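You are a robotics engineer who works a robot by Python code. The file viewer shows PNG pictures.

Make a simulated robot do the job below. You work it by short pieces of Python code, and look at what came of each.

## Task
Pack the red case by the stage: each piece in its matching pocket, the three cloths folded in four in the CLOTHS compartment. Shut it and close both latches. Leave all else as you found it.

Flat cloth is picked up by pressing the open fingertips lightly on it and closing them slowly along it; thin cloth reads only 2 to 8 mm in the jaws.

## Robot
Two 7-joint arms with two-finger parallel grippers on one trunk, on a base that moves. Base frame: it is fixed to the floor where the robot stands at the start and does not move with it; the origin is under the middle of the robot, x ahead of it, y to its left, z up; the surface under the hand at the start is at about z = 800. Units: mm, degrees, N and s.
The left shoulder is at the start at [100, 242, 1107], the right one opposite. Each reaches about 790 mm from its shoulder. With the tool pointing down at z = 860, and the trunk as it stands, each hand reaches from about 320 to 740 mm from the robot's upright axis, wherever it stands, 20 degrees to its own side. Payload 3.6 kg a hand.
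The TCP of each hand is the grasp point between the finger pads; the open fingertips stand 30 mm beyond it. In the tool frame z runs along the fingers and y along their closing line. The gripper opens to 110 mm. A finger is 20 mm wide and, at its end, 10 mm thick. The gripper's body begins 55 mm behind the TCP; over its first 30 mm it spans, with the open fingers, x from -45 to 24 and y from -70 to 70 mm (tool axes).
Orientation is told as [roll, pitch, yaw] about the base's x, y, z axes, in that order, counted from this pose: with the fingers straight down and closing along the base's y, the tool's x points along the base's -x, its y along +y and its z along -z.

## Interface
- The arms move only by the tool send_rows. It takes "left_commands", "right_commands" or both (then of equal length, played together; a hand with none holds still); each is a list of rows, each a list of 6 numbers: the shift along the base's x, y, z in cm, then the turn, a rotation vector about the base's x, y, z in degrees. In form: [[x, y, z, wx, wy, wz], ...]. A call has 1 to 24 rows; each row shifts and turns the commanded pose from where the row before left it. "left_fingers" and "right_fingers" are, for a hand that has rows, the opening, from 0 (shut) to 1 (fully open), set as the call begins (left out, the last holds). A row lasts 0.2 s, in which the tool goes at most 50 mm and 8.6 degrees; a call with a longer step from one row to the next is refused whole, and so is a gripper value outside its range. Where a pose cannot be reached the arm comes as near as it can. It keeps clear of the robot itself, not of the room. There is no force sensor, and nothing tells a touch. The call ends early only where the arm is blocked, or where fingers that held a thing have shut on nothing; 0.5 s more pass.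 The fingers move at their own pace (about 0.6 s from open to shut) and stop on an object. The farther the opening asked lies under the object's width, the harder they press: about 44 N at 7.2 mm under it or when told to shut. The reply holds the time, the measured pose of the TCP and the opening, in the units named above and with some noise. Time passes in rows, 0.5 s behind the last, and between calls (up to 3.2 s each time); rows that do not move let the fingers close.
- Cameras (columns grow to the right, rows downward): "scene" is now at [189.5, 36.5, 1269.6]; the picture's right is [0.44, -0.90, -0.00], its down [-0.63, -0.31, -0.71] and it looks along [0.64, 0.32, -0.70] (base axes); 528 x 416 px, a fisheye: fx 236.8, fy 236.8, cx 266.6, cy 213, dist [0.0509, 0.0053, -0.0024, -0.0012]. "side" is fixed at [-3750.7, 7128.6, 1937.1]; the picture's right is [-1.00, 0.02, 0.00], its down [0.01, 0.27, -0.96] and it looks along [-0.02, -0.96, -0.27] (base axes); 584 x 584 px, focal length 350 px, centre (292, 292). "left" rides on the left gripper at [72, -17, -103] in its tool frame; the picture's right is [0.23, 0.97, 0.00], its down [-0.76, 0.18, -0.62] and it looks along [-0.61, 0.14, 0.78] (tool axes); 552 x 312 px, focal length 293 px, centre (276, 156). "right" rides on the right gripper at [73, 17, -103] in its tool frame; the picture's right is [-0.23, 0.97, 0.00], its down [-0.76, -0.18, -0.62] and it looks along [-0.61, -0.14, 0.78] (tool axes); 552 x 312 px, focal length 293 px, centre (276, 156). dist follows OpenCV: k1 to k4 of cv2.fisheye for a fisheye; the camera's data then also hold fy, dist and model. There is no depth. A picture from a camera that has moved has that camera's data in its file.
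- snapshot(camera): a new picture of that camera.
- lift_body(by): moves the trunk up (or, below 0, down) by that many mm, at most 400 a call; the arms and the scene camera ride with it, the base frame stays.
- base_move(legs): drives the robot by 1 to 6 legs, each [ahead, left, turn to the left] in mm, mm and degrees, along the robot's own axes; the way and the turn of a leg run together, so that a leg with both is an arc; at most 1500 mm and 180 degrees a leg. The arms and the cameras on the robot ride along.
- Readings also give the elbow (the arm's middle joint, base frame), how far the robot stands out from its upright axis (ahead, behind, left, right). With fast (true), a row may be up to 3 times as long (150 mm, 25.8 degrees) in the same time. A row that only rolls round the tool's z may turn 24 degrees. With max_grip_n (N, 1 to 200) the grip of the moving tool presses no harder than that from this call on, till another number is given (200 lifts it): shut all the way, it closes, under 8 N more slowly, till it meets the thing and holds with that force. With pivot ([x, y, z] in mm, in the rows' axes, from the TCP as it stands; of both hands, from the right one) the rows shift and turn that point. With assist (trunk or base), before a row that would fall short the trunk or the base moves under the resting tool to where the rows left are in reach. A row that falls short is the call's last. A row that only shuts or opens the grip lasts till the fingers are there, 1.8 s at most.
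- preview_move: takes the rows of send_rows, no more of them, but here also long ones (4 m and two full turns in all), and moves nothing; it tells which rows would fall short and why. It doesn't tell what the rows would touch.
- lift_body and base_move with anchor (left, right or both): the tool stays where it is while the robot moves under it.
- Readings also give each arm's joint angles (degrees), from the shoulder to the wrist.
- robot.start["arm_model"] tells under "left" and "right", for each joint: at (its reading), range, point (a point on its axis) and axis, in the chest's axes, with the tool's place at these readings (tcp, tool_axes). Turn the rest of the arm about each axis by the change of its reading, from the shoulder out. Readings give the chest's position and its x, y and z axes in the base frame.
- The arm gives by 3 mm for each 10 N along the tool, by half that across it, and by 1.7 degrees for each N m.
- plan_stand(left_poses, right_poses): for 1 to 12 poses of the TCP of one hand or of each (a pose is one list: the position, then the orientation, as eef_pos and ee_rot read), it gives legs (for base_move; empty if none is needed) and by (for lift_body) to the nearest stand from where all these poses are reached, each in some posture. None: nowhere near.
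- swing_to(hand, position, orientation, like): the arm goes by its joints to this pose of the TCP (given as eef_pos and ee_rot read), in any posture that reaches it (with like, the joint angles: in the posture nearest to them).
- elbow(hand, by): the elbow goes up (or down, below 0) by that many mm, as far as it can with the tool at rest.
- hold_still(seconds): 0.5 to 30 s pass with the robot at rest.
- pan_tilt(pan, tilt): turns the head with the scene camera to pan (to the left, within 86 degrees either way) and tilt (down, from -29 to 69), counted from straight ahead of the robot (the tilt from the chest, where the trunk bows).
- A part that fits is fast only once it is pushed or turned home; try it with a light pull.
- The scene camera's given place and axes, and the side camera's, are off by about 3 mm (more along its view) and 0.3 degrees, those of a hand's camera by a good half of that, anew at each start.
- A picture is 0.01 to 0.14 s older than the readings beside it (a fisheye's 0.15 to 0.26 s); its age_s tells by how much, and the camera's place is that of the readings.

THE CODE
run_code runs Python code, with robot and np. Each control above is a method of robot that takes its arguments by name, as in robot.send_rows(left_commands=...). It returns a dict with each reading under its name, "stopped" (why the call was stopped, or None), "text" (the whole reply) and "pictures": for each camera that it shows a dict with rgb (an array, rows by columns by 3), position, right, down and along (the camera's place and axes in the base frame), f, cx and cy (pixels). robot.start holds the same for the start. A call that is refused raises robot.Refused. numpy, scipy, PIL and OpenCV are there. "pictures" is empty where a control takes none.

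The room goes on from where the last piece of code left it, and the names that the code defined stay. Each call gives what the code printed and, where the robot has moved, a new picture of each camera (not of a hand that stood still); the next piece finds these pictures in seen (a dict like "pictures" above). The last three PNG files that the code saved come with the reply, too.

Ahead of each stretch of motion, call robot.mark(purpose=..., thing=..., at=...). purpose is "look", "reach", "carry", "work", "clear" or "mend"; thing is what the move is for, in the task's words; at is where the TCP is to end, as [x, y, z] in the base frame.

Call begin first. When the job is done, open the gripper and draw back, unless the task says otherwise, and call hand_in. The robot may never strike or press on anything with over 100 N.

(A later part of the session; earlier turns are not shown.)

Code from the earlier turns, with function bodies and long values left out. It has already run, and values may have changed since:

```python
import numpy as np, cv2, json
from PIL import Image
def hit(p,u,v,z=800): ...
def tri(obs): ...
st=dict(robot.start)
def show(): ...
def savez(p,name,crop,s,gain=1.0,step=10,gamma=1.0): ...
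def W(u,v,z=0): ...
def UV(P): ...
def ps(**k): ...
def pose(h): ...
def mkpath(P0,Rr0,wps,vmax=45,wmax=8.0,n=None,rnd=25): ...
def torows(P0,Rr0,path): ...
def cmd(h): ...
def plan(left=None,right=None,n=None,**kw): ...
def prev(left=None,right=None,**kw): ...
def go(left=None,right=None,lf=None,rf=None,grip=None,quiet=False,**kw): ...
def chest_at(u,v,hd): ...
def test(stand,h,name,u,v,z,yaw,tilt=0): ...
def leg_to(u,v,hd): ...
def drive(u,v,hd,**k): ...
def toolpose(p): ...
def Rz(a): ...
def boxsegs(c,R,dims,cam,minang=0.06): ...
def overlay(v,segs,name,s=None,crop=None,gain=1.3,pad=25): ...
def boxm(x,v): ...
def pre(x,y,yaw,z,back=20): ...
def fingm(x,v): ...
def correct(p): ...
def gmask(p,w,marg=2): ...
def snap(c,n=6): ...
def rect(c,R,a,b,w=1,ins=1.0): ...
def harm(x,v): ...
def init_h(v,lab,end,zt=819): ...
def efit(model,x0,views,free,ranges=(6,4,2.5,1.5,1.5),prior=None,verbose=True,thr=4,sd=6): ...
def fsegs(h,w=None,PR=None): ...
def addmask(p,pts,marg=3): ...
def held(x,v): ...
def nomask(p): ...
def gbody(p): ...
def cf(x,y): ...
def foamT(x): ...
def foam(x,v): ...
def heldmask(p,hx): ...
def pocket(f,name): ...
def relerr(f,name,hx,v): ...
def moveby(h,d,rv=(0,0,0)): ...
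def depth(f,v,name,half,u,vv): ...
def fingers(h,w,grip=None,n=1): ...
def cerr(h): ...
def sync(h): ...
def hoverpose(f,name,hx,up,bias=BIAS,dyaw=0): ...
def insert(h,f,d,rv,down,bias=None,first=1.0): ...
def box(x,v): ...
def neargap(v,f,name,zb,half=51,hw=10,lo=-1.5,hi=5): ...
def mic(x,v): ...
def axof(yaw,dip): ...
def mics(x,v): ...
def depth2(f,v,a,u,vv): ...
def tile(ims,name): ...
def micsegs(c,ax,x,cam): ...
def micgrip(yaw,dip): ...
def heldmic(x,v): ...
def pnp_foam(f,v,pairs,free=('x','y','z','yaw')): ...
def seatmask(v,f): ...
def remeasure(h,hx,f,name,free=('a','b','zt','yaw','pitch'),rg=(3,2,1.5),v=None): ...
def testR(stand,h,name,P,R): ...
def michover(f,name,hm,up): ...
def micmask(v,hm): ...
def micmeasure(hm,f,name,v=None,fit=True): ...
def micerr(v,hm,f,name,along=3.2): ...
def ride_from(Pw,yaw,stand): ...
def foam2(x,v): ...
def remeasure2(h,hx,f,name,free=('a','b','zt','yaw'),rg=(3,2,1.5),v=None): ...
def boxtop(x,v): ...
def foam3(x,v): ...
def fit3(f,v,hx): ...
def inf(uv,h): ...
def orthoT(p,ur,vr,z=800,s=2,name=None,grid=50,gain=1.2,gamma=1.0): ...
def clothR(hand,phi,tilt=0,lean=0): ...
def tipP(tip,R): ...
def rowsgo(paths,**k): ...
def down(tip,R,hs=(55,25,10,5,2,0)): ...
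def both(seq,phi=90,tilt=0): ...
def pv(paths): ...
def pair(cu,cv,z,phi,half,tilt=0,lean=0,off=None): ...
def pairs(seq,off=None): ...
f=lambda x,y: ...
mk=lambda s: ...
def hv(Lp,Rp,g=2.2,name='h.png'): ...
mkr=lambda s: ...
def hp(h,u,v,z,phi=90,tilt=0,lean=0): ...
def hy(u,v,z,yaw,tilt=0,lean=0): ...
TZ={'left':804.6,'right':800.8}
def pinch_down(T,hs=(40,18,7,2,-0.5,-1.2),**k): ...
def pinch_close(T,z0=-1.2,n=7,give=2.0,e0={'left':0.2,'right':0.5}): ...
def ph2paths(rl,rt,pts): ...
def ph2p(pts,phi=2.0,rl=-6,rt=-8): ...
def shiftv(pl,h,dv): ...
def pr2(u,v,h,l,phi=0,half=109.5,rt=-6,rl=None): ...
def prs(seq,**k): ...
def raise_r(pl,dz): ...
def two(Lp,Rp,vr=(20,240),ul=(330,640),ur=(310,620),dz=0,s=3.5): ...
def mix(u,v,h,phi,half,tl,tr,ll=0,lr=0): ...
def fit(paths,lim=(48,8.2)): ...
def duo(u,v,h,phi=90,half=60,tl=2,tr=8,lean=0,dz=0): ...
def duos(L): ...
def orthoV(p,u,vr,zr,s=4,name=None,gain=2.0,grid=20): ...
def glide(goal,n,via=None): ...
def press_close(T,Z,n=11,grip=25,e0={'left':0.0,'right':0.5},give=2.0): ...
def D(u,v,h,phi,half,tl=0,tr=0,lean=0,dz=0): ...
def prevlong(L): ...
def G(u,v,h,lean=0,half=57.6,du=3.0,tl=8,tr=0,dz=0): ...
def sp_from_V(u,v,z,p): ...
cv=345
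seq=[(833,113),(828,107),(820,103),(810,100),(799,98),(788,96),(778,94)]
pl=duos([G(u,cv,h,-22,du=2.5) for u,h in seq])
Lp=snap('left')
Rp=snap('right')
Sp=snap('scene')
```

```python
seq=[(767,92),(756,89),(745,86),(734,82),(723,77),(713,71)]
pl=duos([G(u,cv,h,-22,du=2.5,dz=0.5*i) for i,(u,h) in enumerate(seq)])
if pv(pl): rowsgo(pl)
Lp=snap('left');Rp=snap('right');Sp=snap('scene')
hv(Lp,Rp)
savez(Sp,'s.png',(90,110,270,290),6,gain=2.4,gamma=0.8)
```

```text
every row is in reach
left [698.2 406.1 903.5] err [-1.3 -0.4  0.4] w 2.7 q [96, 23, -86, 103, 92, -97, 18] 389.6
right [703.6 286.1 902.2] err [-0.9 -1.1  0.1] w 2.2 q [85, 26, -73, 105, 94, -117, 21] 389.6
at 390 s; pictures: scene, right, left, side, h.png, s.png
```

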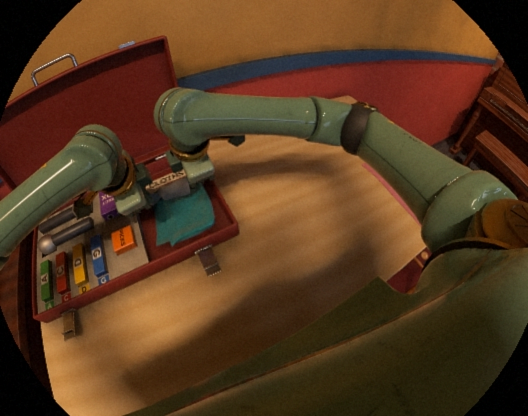

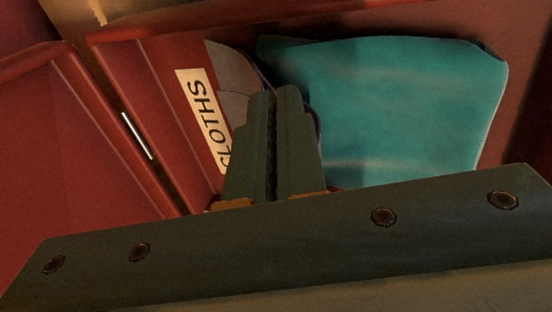

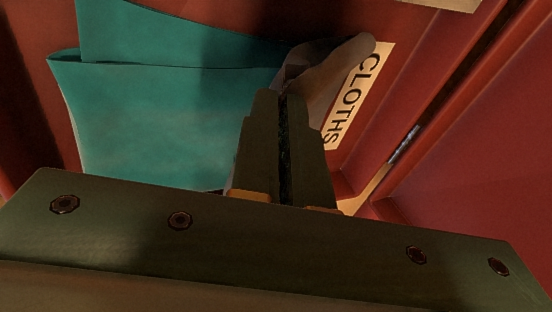

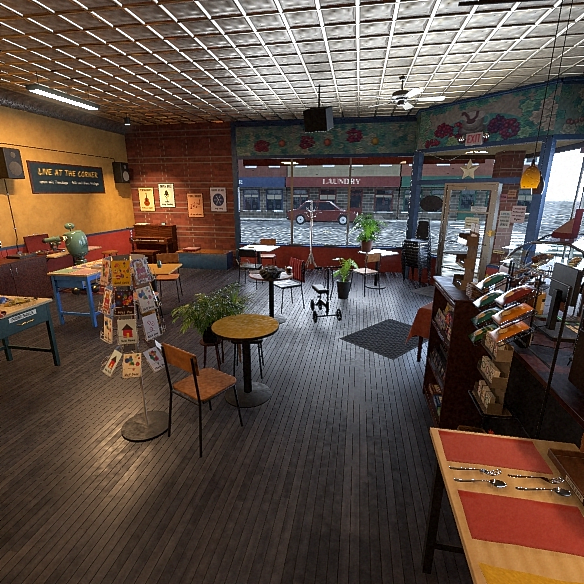

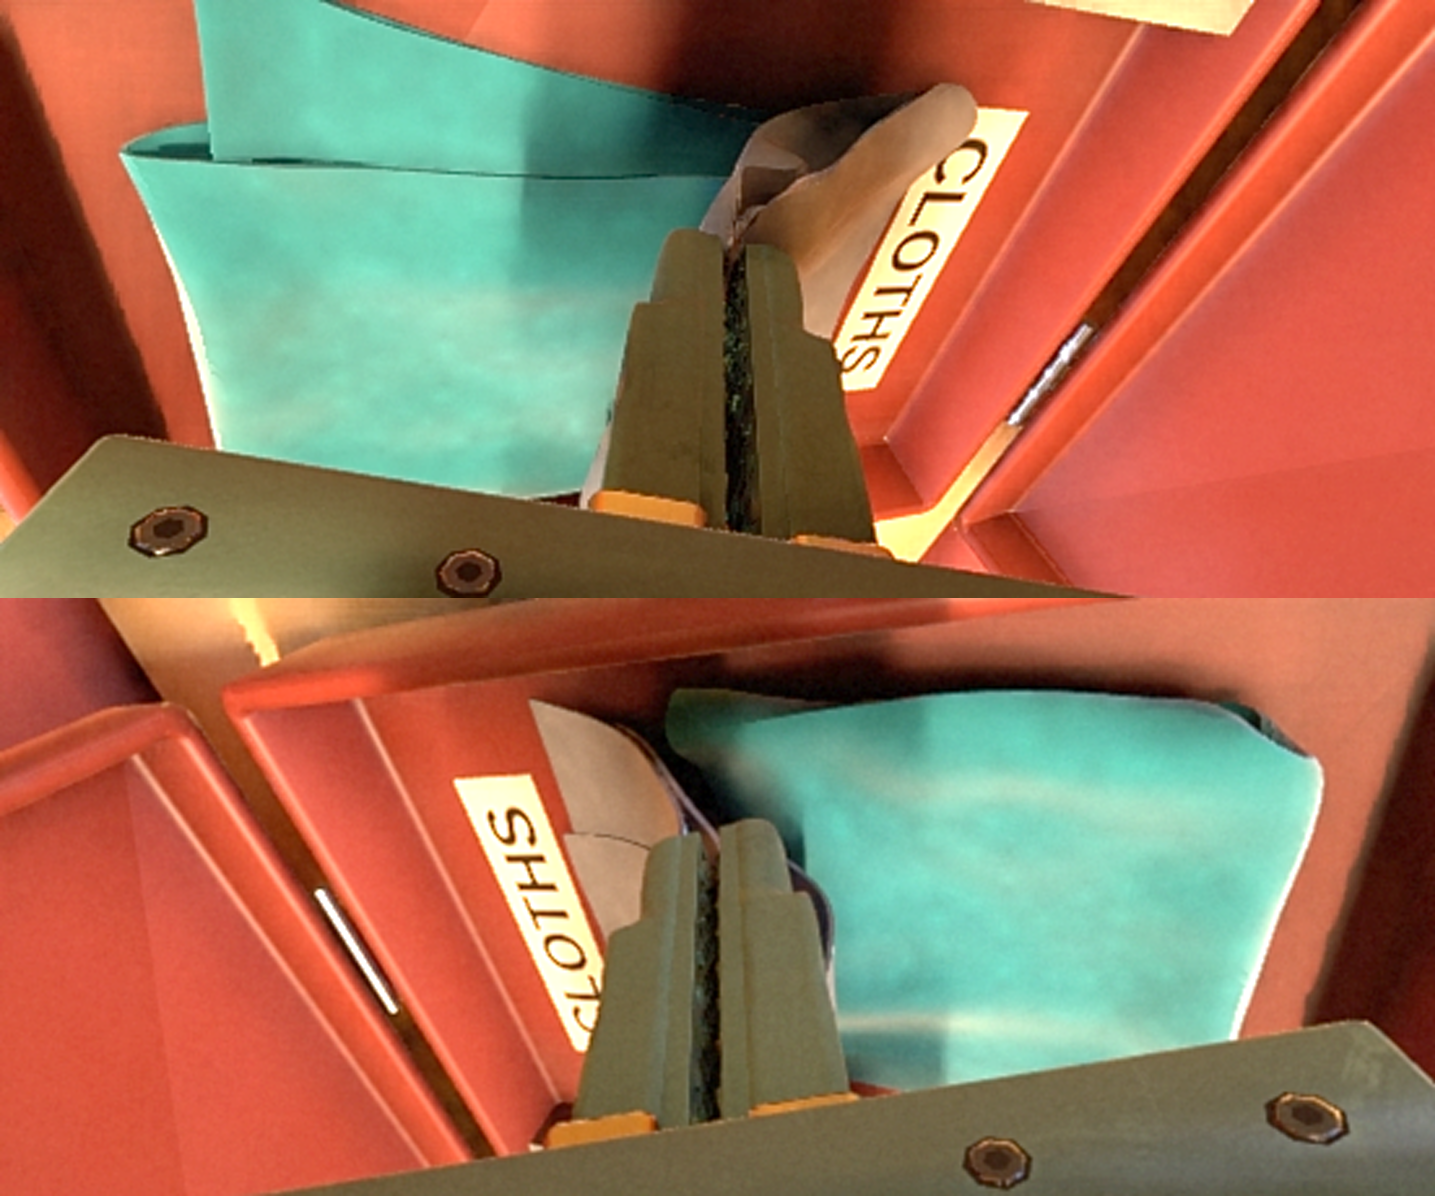

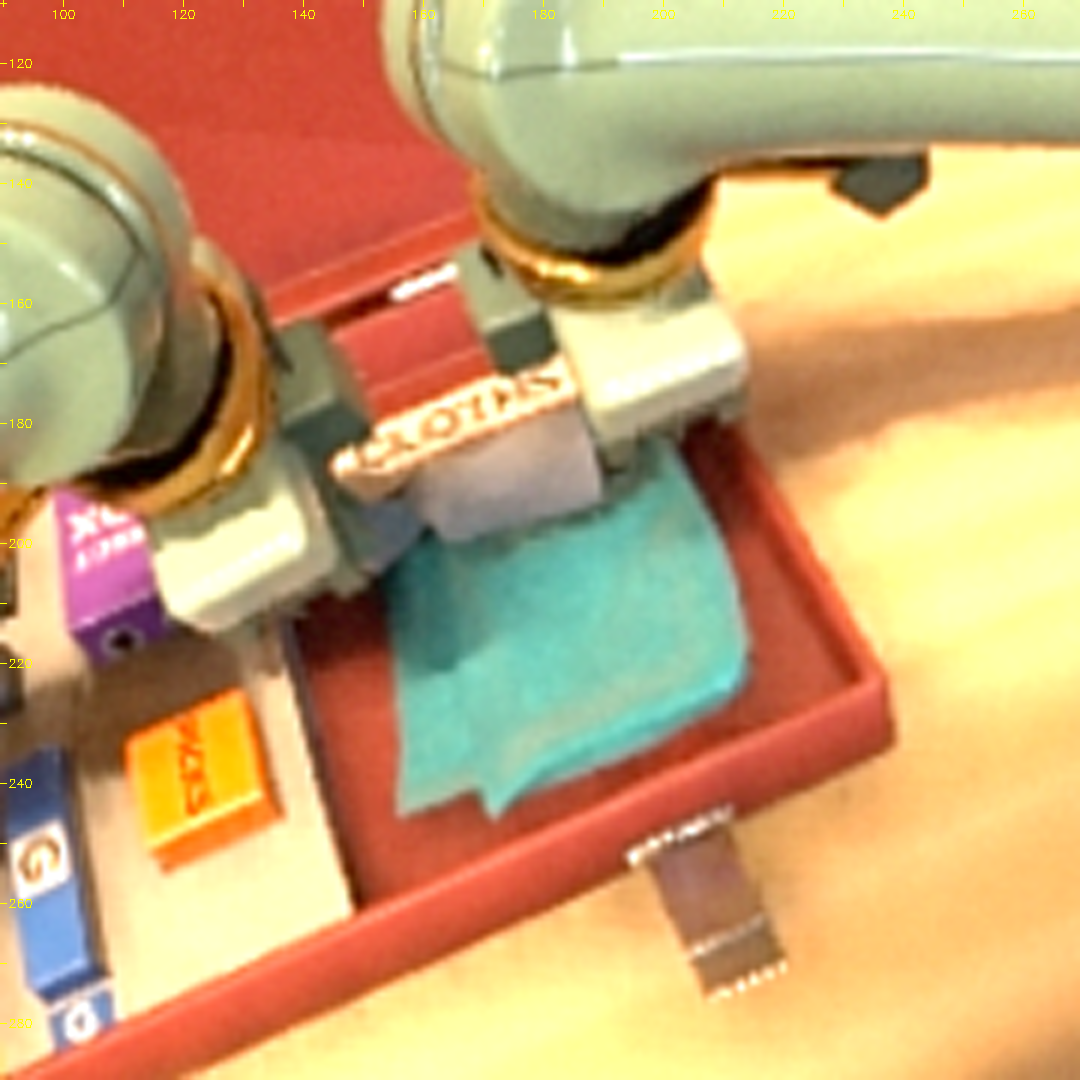

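```python
seq=[(704,64,4),(696,56,6),(689,48,8),(683,41,9),(678,35,10),(675,31,11)]
pl=duos([G(u,cv,h,-22,du=2.5,dz=d) for u,h,d in seq])
if pv(pl): rowsgo(pl)
Lp=snap('left');Rp=snap('right');Sp=snap('scene')
hv(Lp,Rp)
```

```text
every row is in reach
left [659.9 406.  863.3] err [-1.6 -0.4  0.2] w 2.7 q [91, 25, -89, 111, 86, -96, 25] 391.3
right [664.4 286.6 870. ] err [-2.  -0.4 -0.6] w 2.2 q [81, 28, -77, 113, 90, -116, 27] 391.3
at 391 s; pictures: scene, right, left, side, h.png
```

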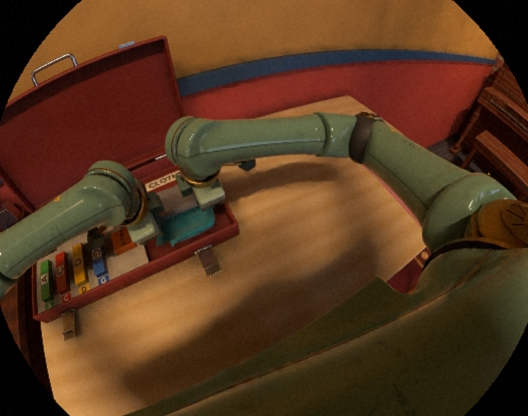

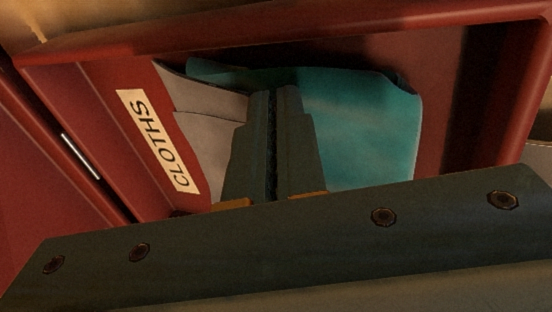

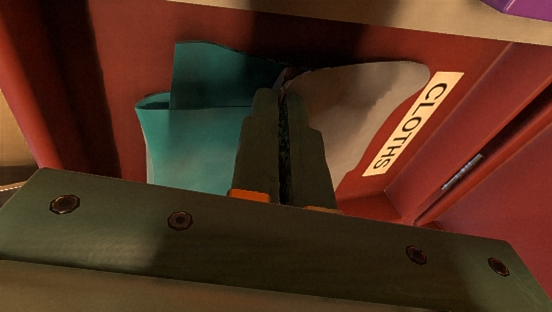

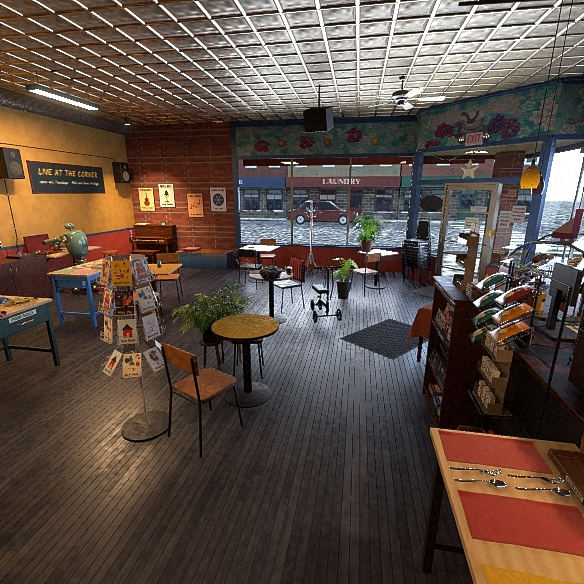

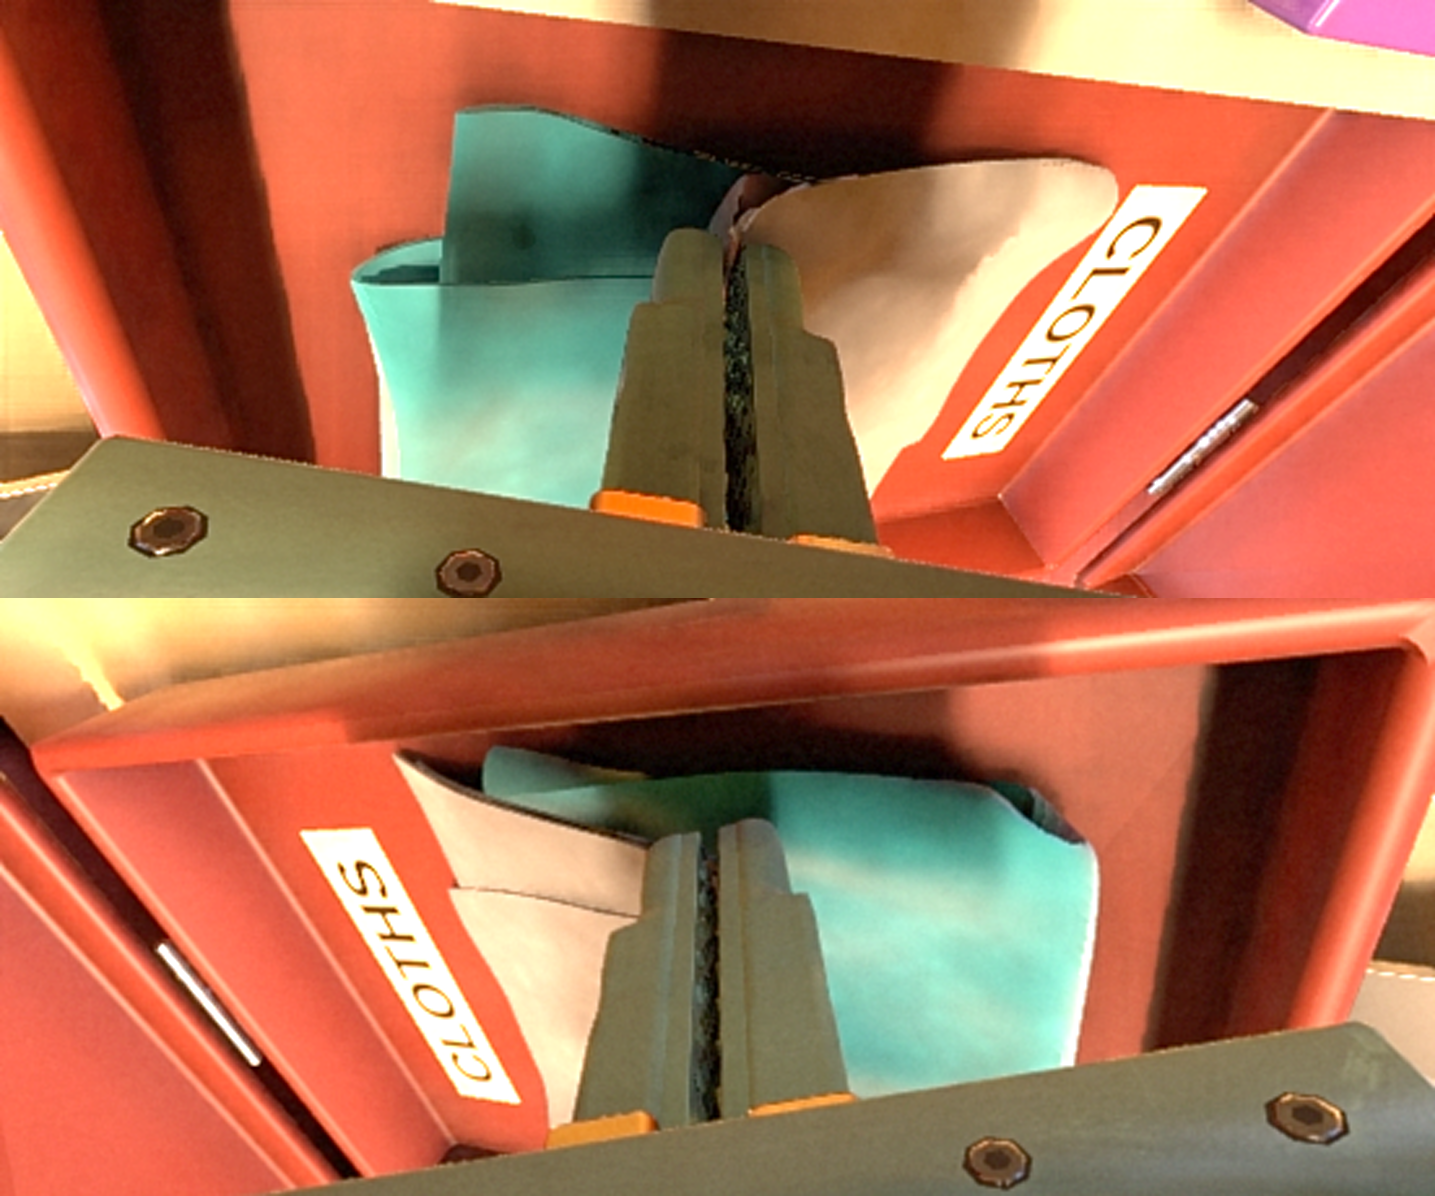

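```python
robot.mark(purpose='clear',thing='grey cloth',at=W(625,345,930).tolist())
a=G(675,cv,31,-22,du=2.5,dz=11)
rowsgo({h:[a[h]]*2 for h in a},left_fingers=22/110,right_fingers=22/110)
seq=[(670,37,-22,11),(663,47,-21,10),(654,61,-19,9),(644,79,-16,7),(634,98,-12,4)]
pl=duos([G(u,cv,h,l,half=57.6+2.5*i,du=2.5,dz=d) for i,(u,h,l,d) in enumerate(seq)])
if pv(pl): rowsgo(pl)
Lp=snap('left');Rp=snap('right');Sp=snap('scene')
hv(Lp,Rp)
two(Lp,Rp,vr=(240,460),ul=(570,870),ur=(570,870),dz=16)
```

```text
left [660.6 406.2 863.5] err [-0.8 -0.4  0.4] w 21.8 q [91, 25, -90, 110, 86, -96, 25] 392.0
right [665.1 286.2 870.7] err [-1.4 -0.9  0.1] w 22.3 q [82, 28, -77, 113, 90, -116, 27] 392.0
every row is in reach
left [623.7 416.3 932.3] err [-1.7 -0.2  0.6] w 21.8 q [102, 27, -87, 114, 110, -102, 28] 394.2
right [629.7 276.2 931.7] err [-0.8 -1.1 -0.4] w 22.3 q [93, 30, -77, 116, 115, -122, 34] 394.2
at 394 s; pictures: scene, right, left, side, h.png, a.png
```

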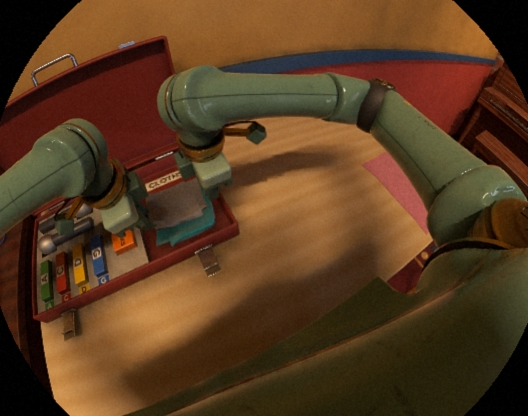

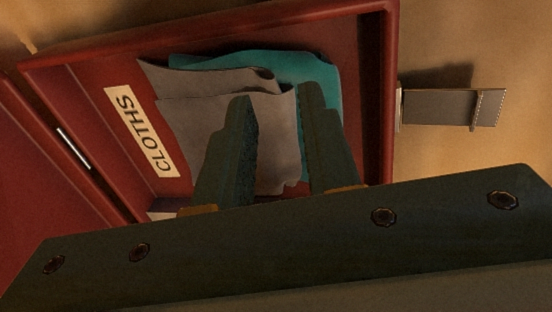

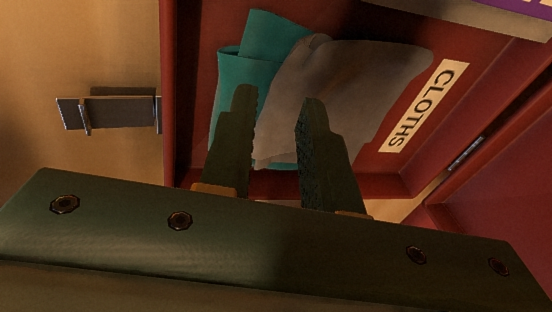

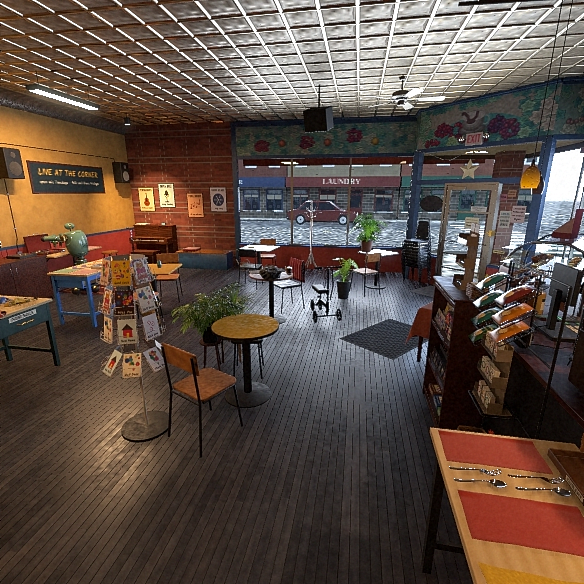

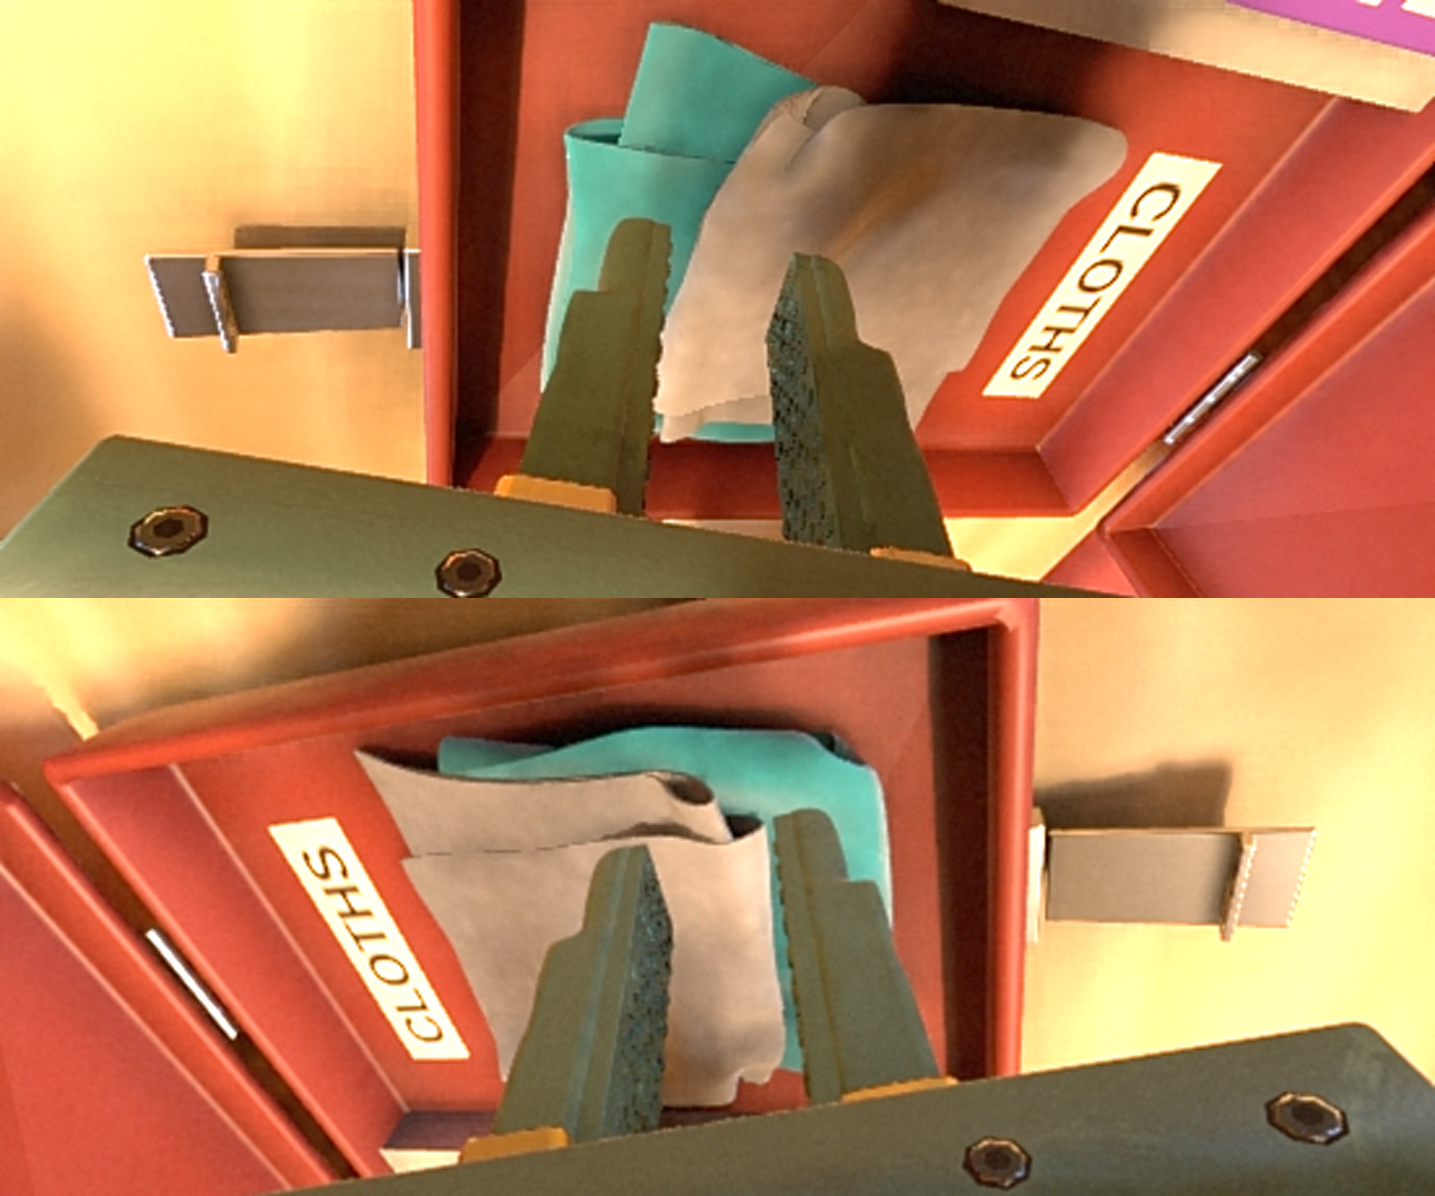

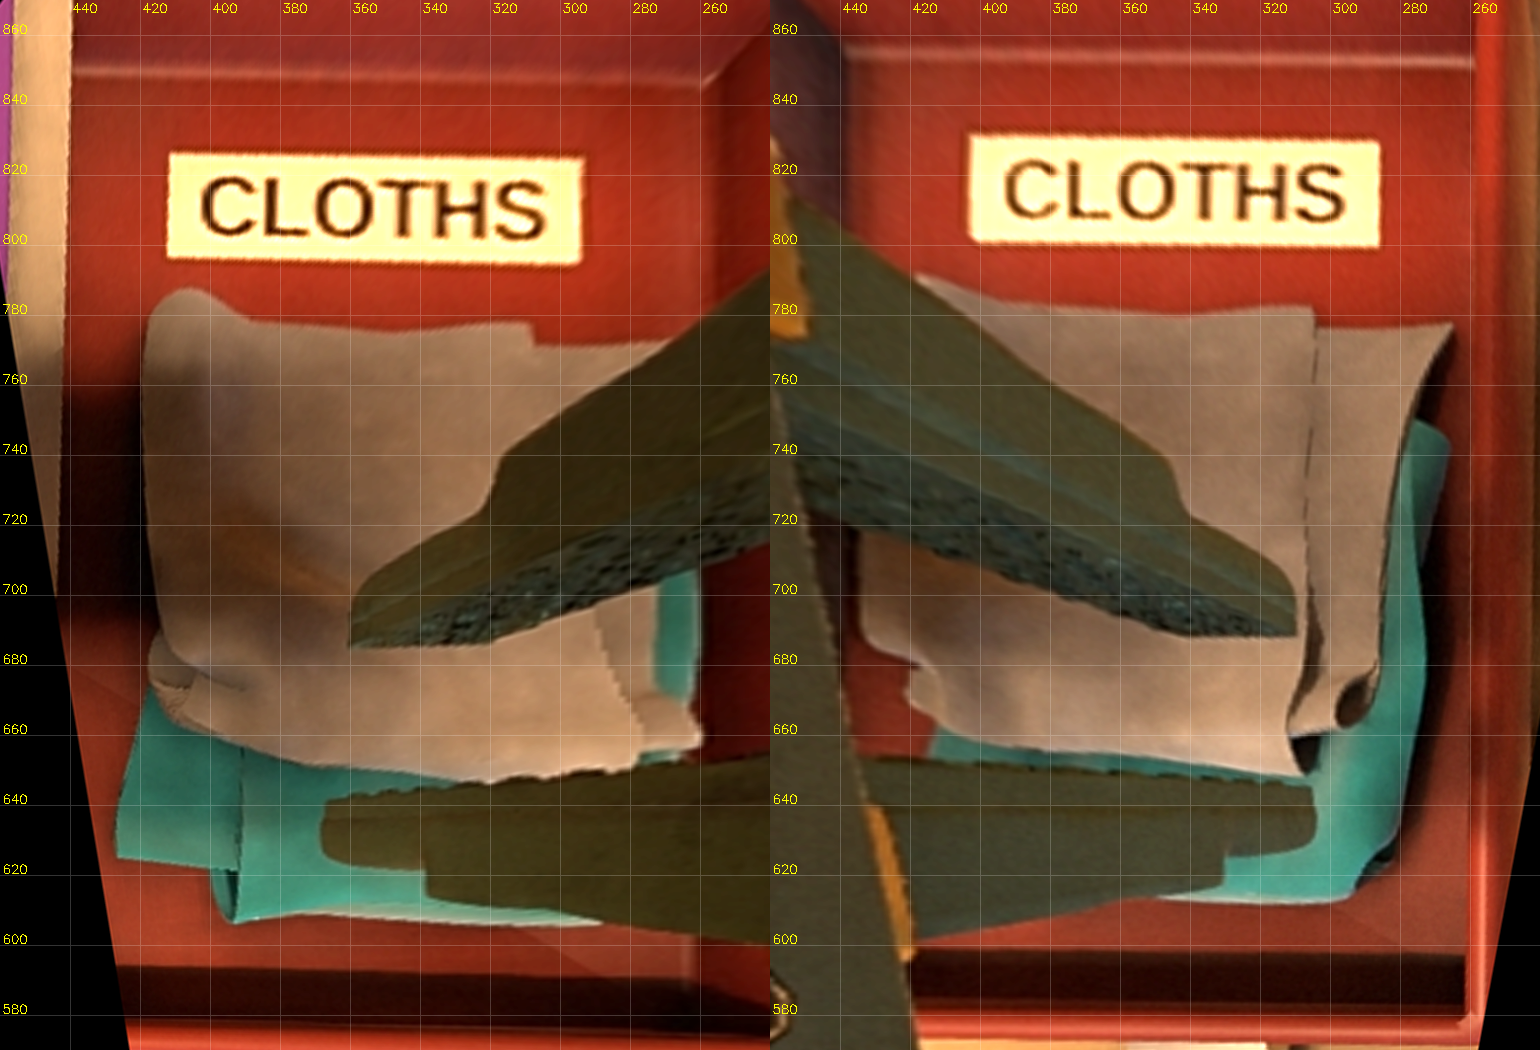

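```python
robot.mark(purpose='reach',thing='pink cloth',at=W(482,-287,865).tolist())
drive(78,-106,0)
Sp=snap('scene');Lp=snap('left');Rp=snap('right')
orthoT(Sp,(300,700),(-470,-50),z=801,s=2.6,name='s.png',grid=20,gain=1.5)
two(Lp,Rp,vr=(-450,-120),ul=(310,650),ur=(310,650),s=2.6)
show()
```

```text
leg [-6.660e+01 -4.637e+02 -2.000e-01] now u,v,hd [  76.6 -107.7] -0.1
left [538.1, -159.7, 933.0] [12.3, -7.7, -103.3] grip 21.8 q [101.0, 28.0, -86.0, 114.0, 109.0, -101.0, 26.0]
right [515.3, -297.3, 931.6] [-12.2, 0.0, 78.5] grip 22.3 q [93.0, 28.0, -77.0, 113.0, 115.0, -124.0, 34.0]
base [53.8, -120.7, -11.5] chest [134.9, -133.9, 1115.3] t 397.5
at 398 s; pictures: scene, right, left, side, s.png, a.png
```

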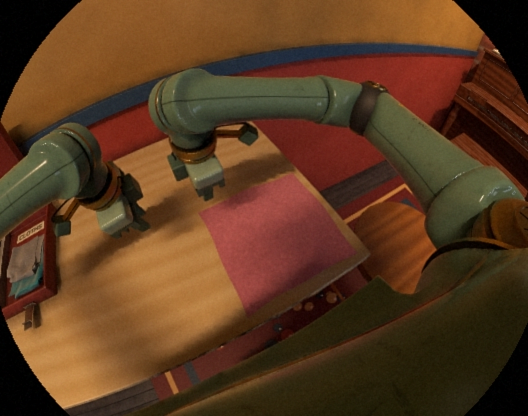

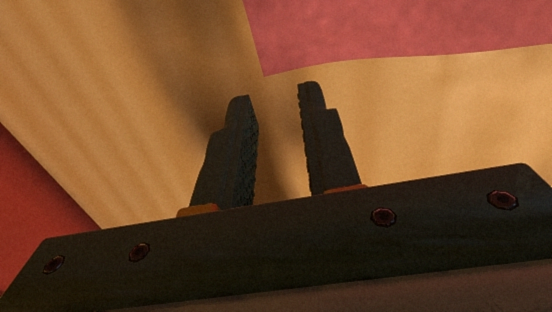

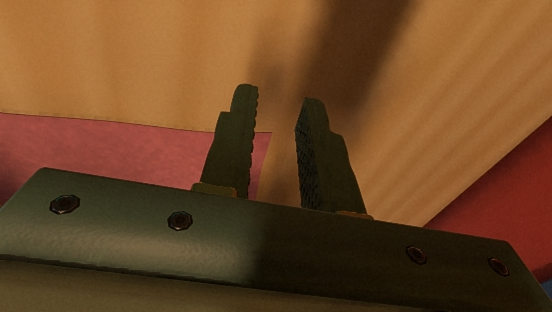

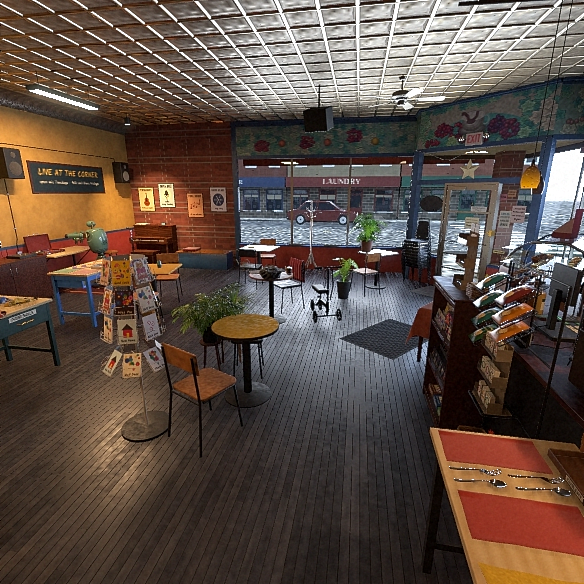

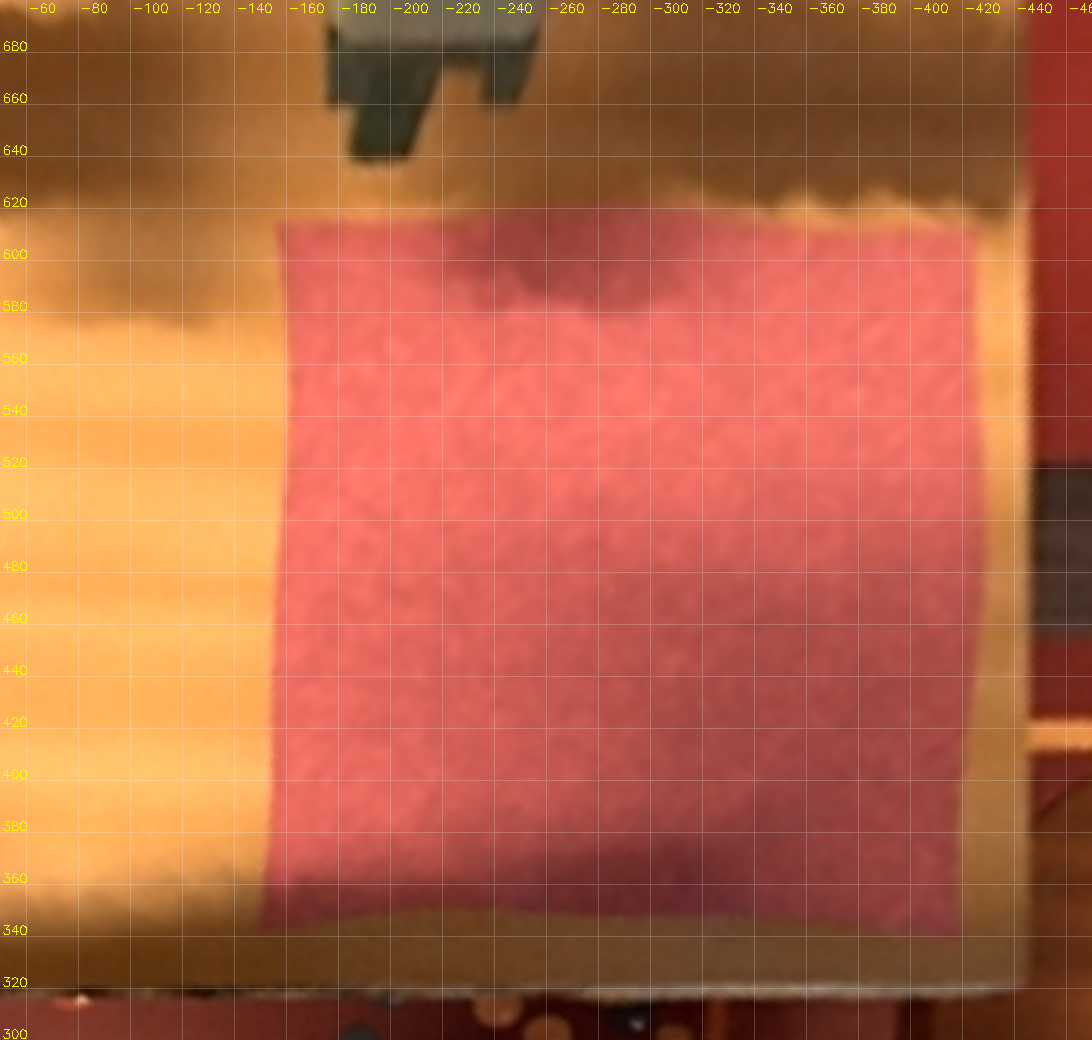

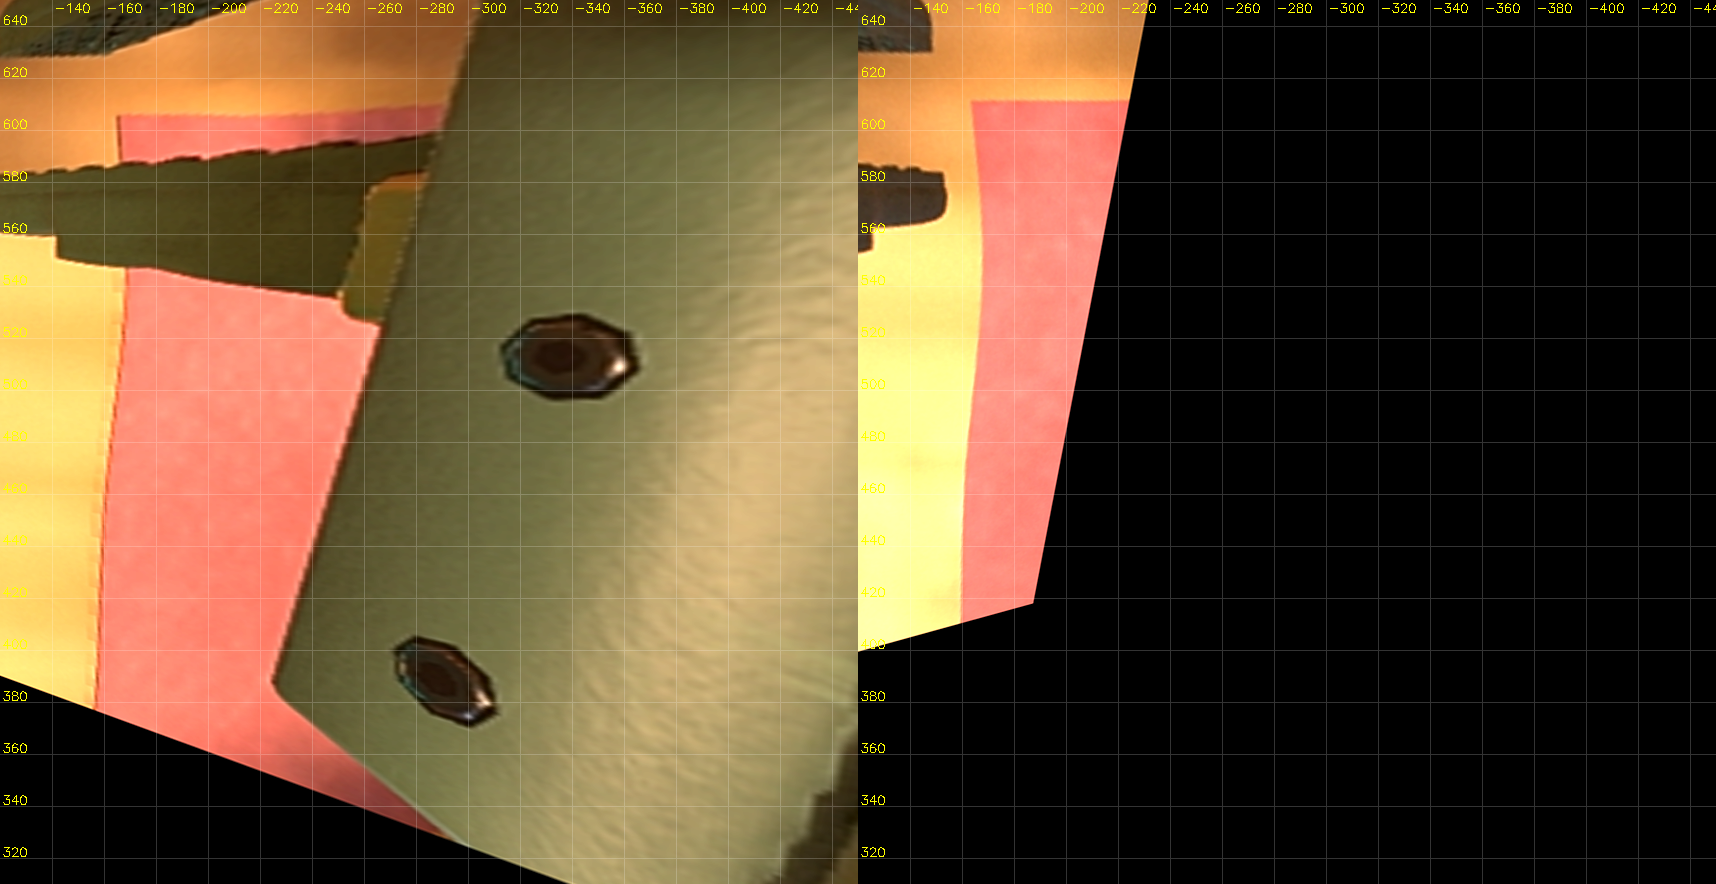

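```python
savez(Sp,'s.png',(340,30,528,300),4,gain=2.2,gamma=0.7)
for x,y,z in ((441,150,0),(452,112,700),(475,55,1200),(480,45,1200),(400,200,740)):
    print((x,y,z),UV(hit(Sp,x,y,z)).round(0))
print({k:st[k] for k in st if 'elbow' in k or 'out' in k})
```

```text
(441, 150, 0) [  807. -2501.     0.]
(452, 112, 700) [  677. -1682.   700.]
(475, 55, 1200) [ 392. -616. 1200.]
(480, 45, 1200) [ 466. -879. 1200.]
(400, 200, 740) [ 405. -698.  740.]
{'left_elbow': [506.9, 163.2, 1099.0], 'right_elbow': [360.0, -549.0, 1062.0], 'stands out': [530.0, 320.0, 430.0, 420.0], "left joints allow a turn about the tool's z of": [220.0, -180.0], "right joints allow a turn about the tool's z of": [150.0, -220.0]}
at 398 s; pictures: s.png
```

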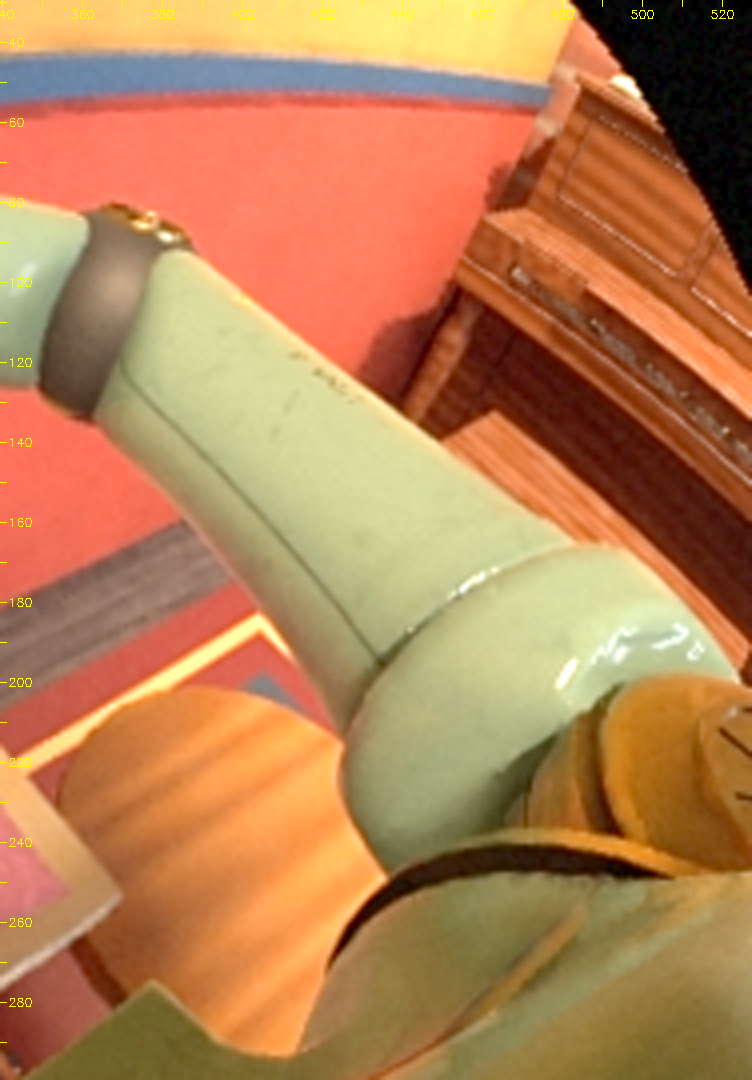

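```python
T={'left':(472,-175,-90,0,0),'right':(475,-420,90,0,0)}
pl=glide({h:hy(t[0],t[1],TZ[h]+30,*t[2:]) for h,t in T.items()},8,via={'left':(0,0,10),'right':(0,0,10)})
if pv(pl):
    rowsgo(pl,left_fingers=44/110,right_fingers=44/110)
    Lp=snap('left');Rp=snap('right')
    a=orthoT(Lp,(310,640),(-300,-130),z=804,s=3.2,grid=20,gain=1.6);b=orthoT(Rp,(310,640),(-470,-300),z=800,s=3.2,grid=20,gain=1.6)
    Image.fromarray(np.hstack([a,b])).save('a.png')
```

```text
every row is in reach
left [ 472.9 -173.3  863.7] err [ 1.2  1.5 -0.9] w 43.7 q [99, 1, -96, 100, 116, -102, 41] 400.3
right [ 475.  -418.4  861.6] err [0.3 1.6 0.8] w 44.2 q [71, 73, -67, 129, 113, -109, 0] 400.3
at 400 s; pictures: scene, right, left, side, a.png
```

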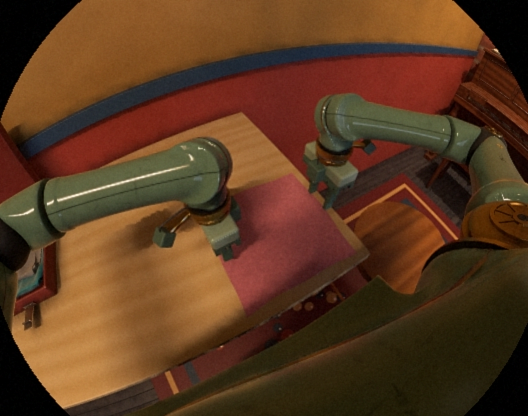

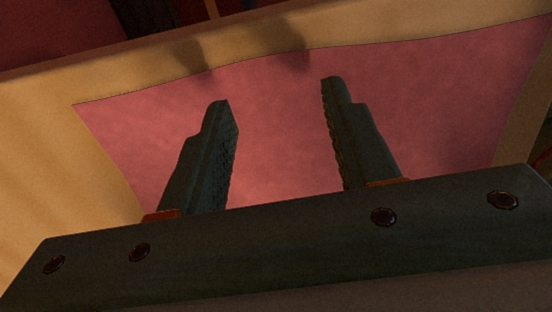

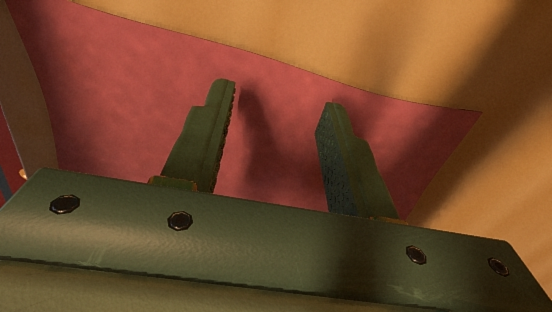

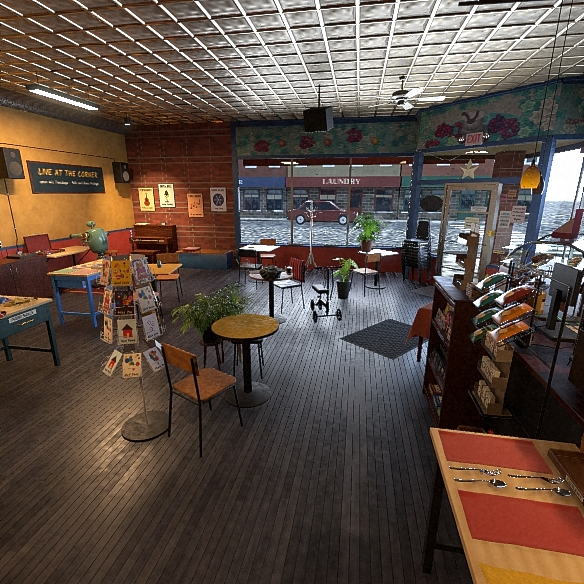

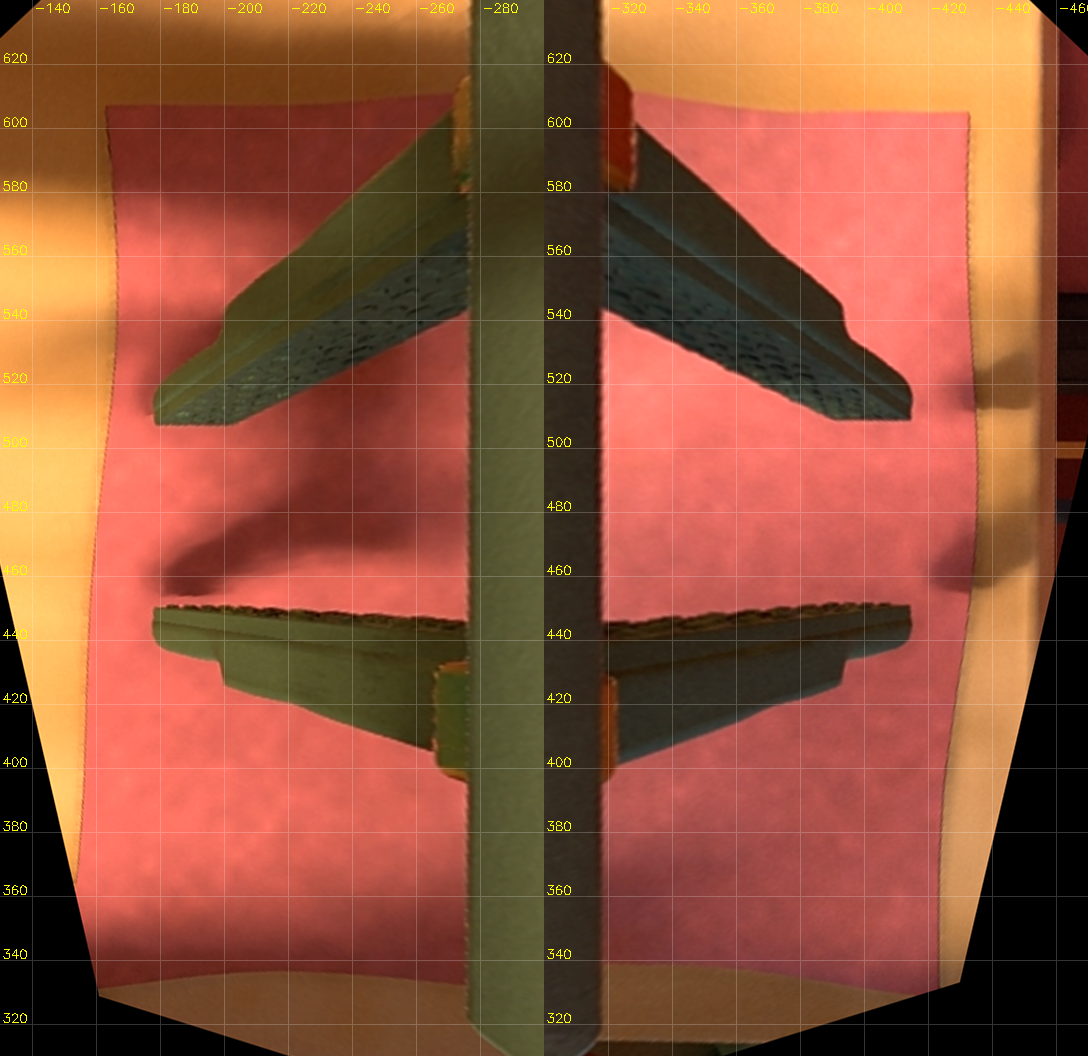

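```python
T={'left':(467.5,-175.5,-90,0,0),'right':(468.5,-423,90,0,0)}
pinch_down(T,hs=(18,7,2,-0.8))
robot.mark(purpose='work',thing='pink cloth (first fold)',at=W(468,-299,832).tolist())
Z=press_close(T,{'left':TZ['left']-2.4,'right':TZ['right']-3.0},e0={'left':-0.4,'right':0.6})
Lp=snap('left');Rp=snap('right');hv(Lp,Rp)
```

```text
every row is in reach
left [ 467.9 -173.5  834.4] err [0.8 1.8 0.6] w 43.7 q [95, 1, -99, 99, 112, -100, 40] 401.5
right [ 468.5 -421.   831.9] err [0.4 2.  1.9] w 44.2 q [66, 73, -68, 129, 106, -104, -3] 401.5
left [ 467.8 -173.5  834.3] err [0.7 1.9 2.1] w 43.5 q [95, 1, -98, 99, 112, -100, 40] 402.0
right [ 468.6 -421.   831.7] err [0.5 2.  3.9] w 44.2 q [66, 73, -68, 129, 106, -104, -3] 402.0
{'left': np.float64(802.6999999999999), 'right': np.float64(799.1)}
left [ 468.  -173.9  834.3] err [0.8 1.4 1.6] w 3.2 q [95, 1, -98, 99, 112, -99, 40] 404.8
right [ 468.2 -421.   831.8] err [0.2 2.1 2.7] w 5.8 q [66, 73, -68, 129, 107, -104, -3] 404.8
left [ 468.1 -173.8  834.6] err [ 0.9  1.5 -0.5] w 2.4 q [96, 1, -98, 99, 112, -99, 40] 405.8
right [ 468.5 -421.2  832.1] err [0.4 1.8 0.6] w 2.6 q [66, 73, -68, 129, 107, -104, -3] 405.8
at 406 s; pictures: scene, right, left, side, h.png
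```

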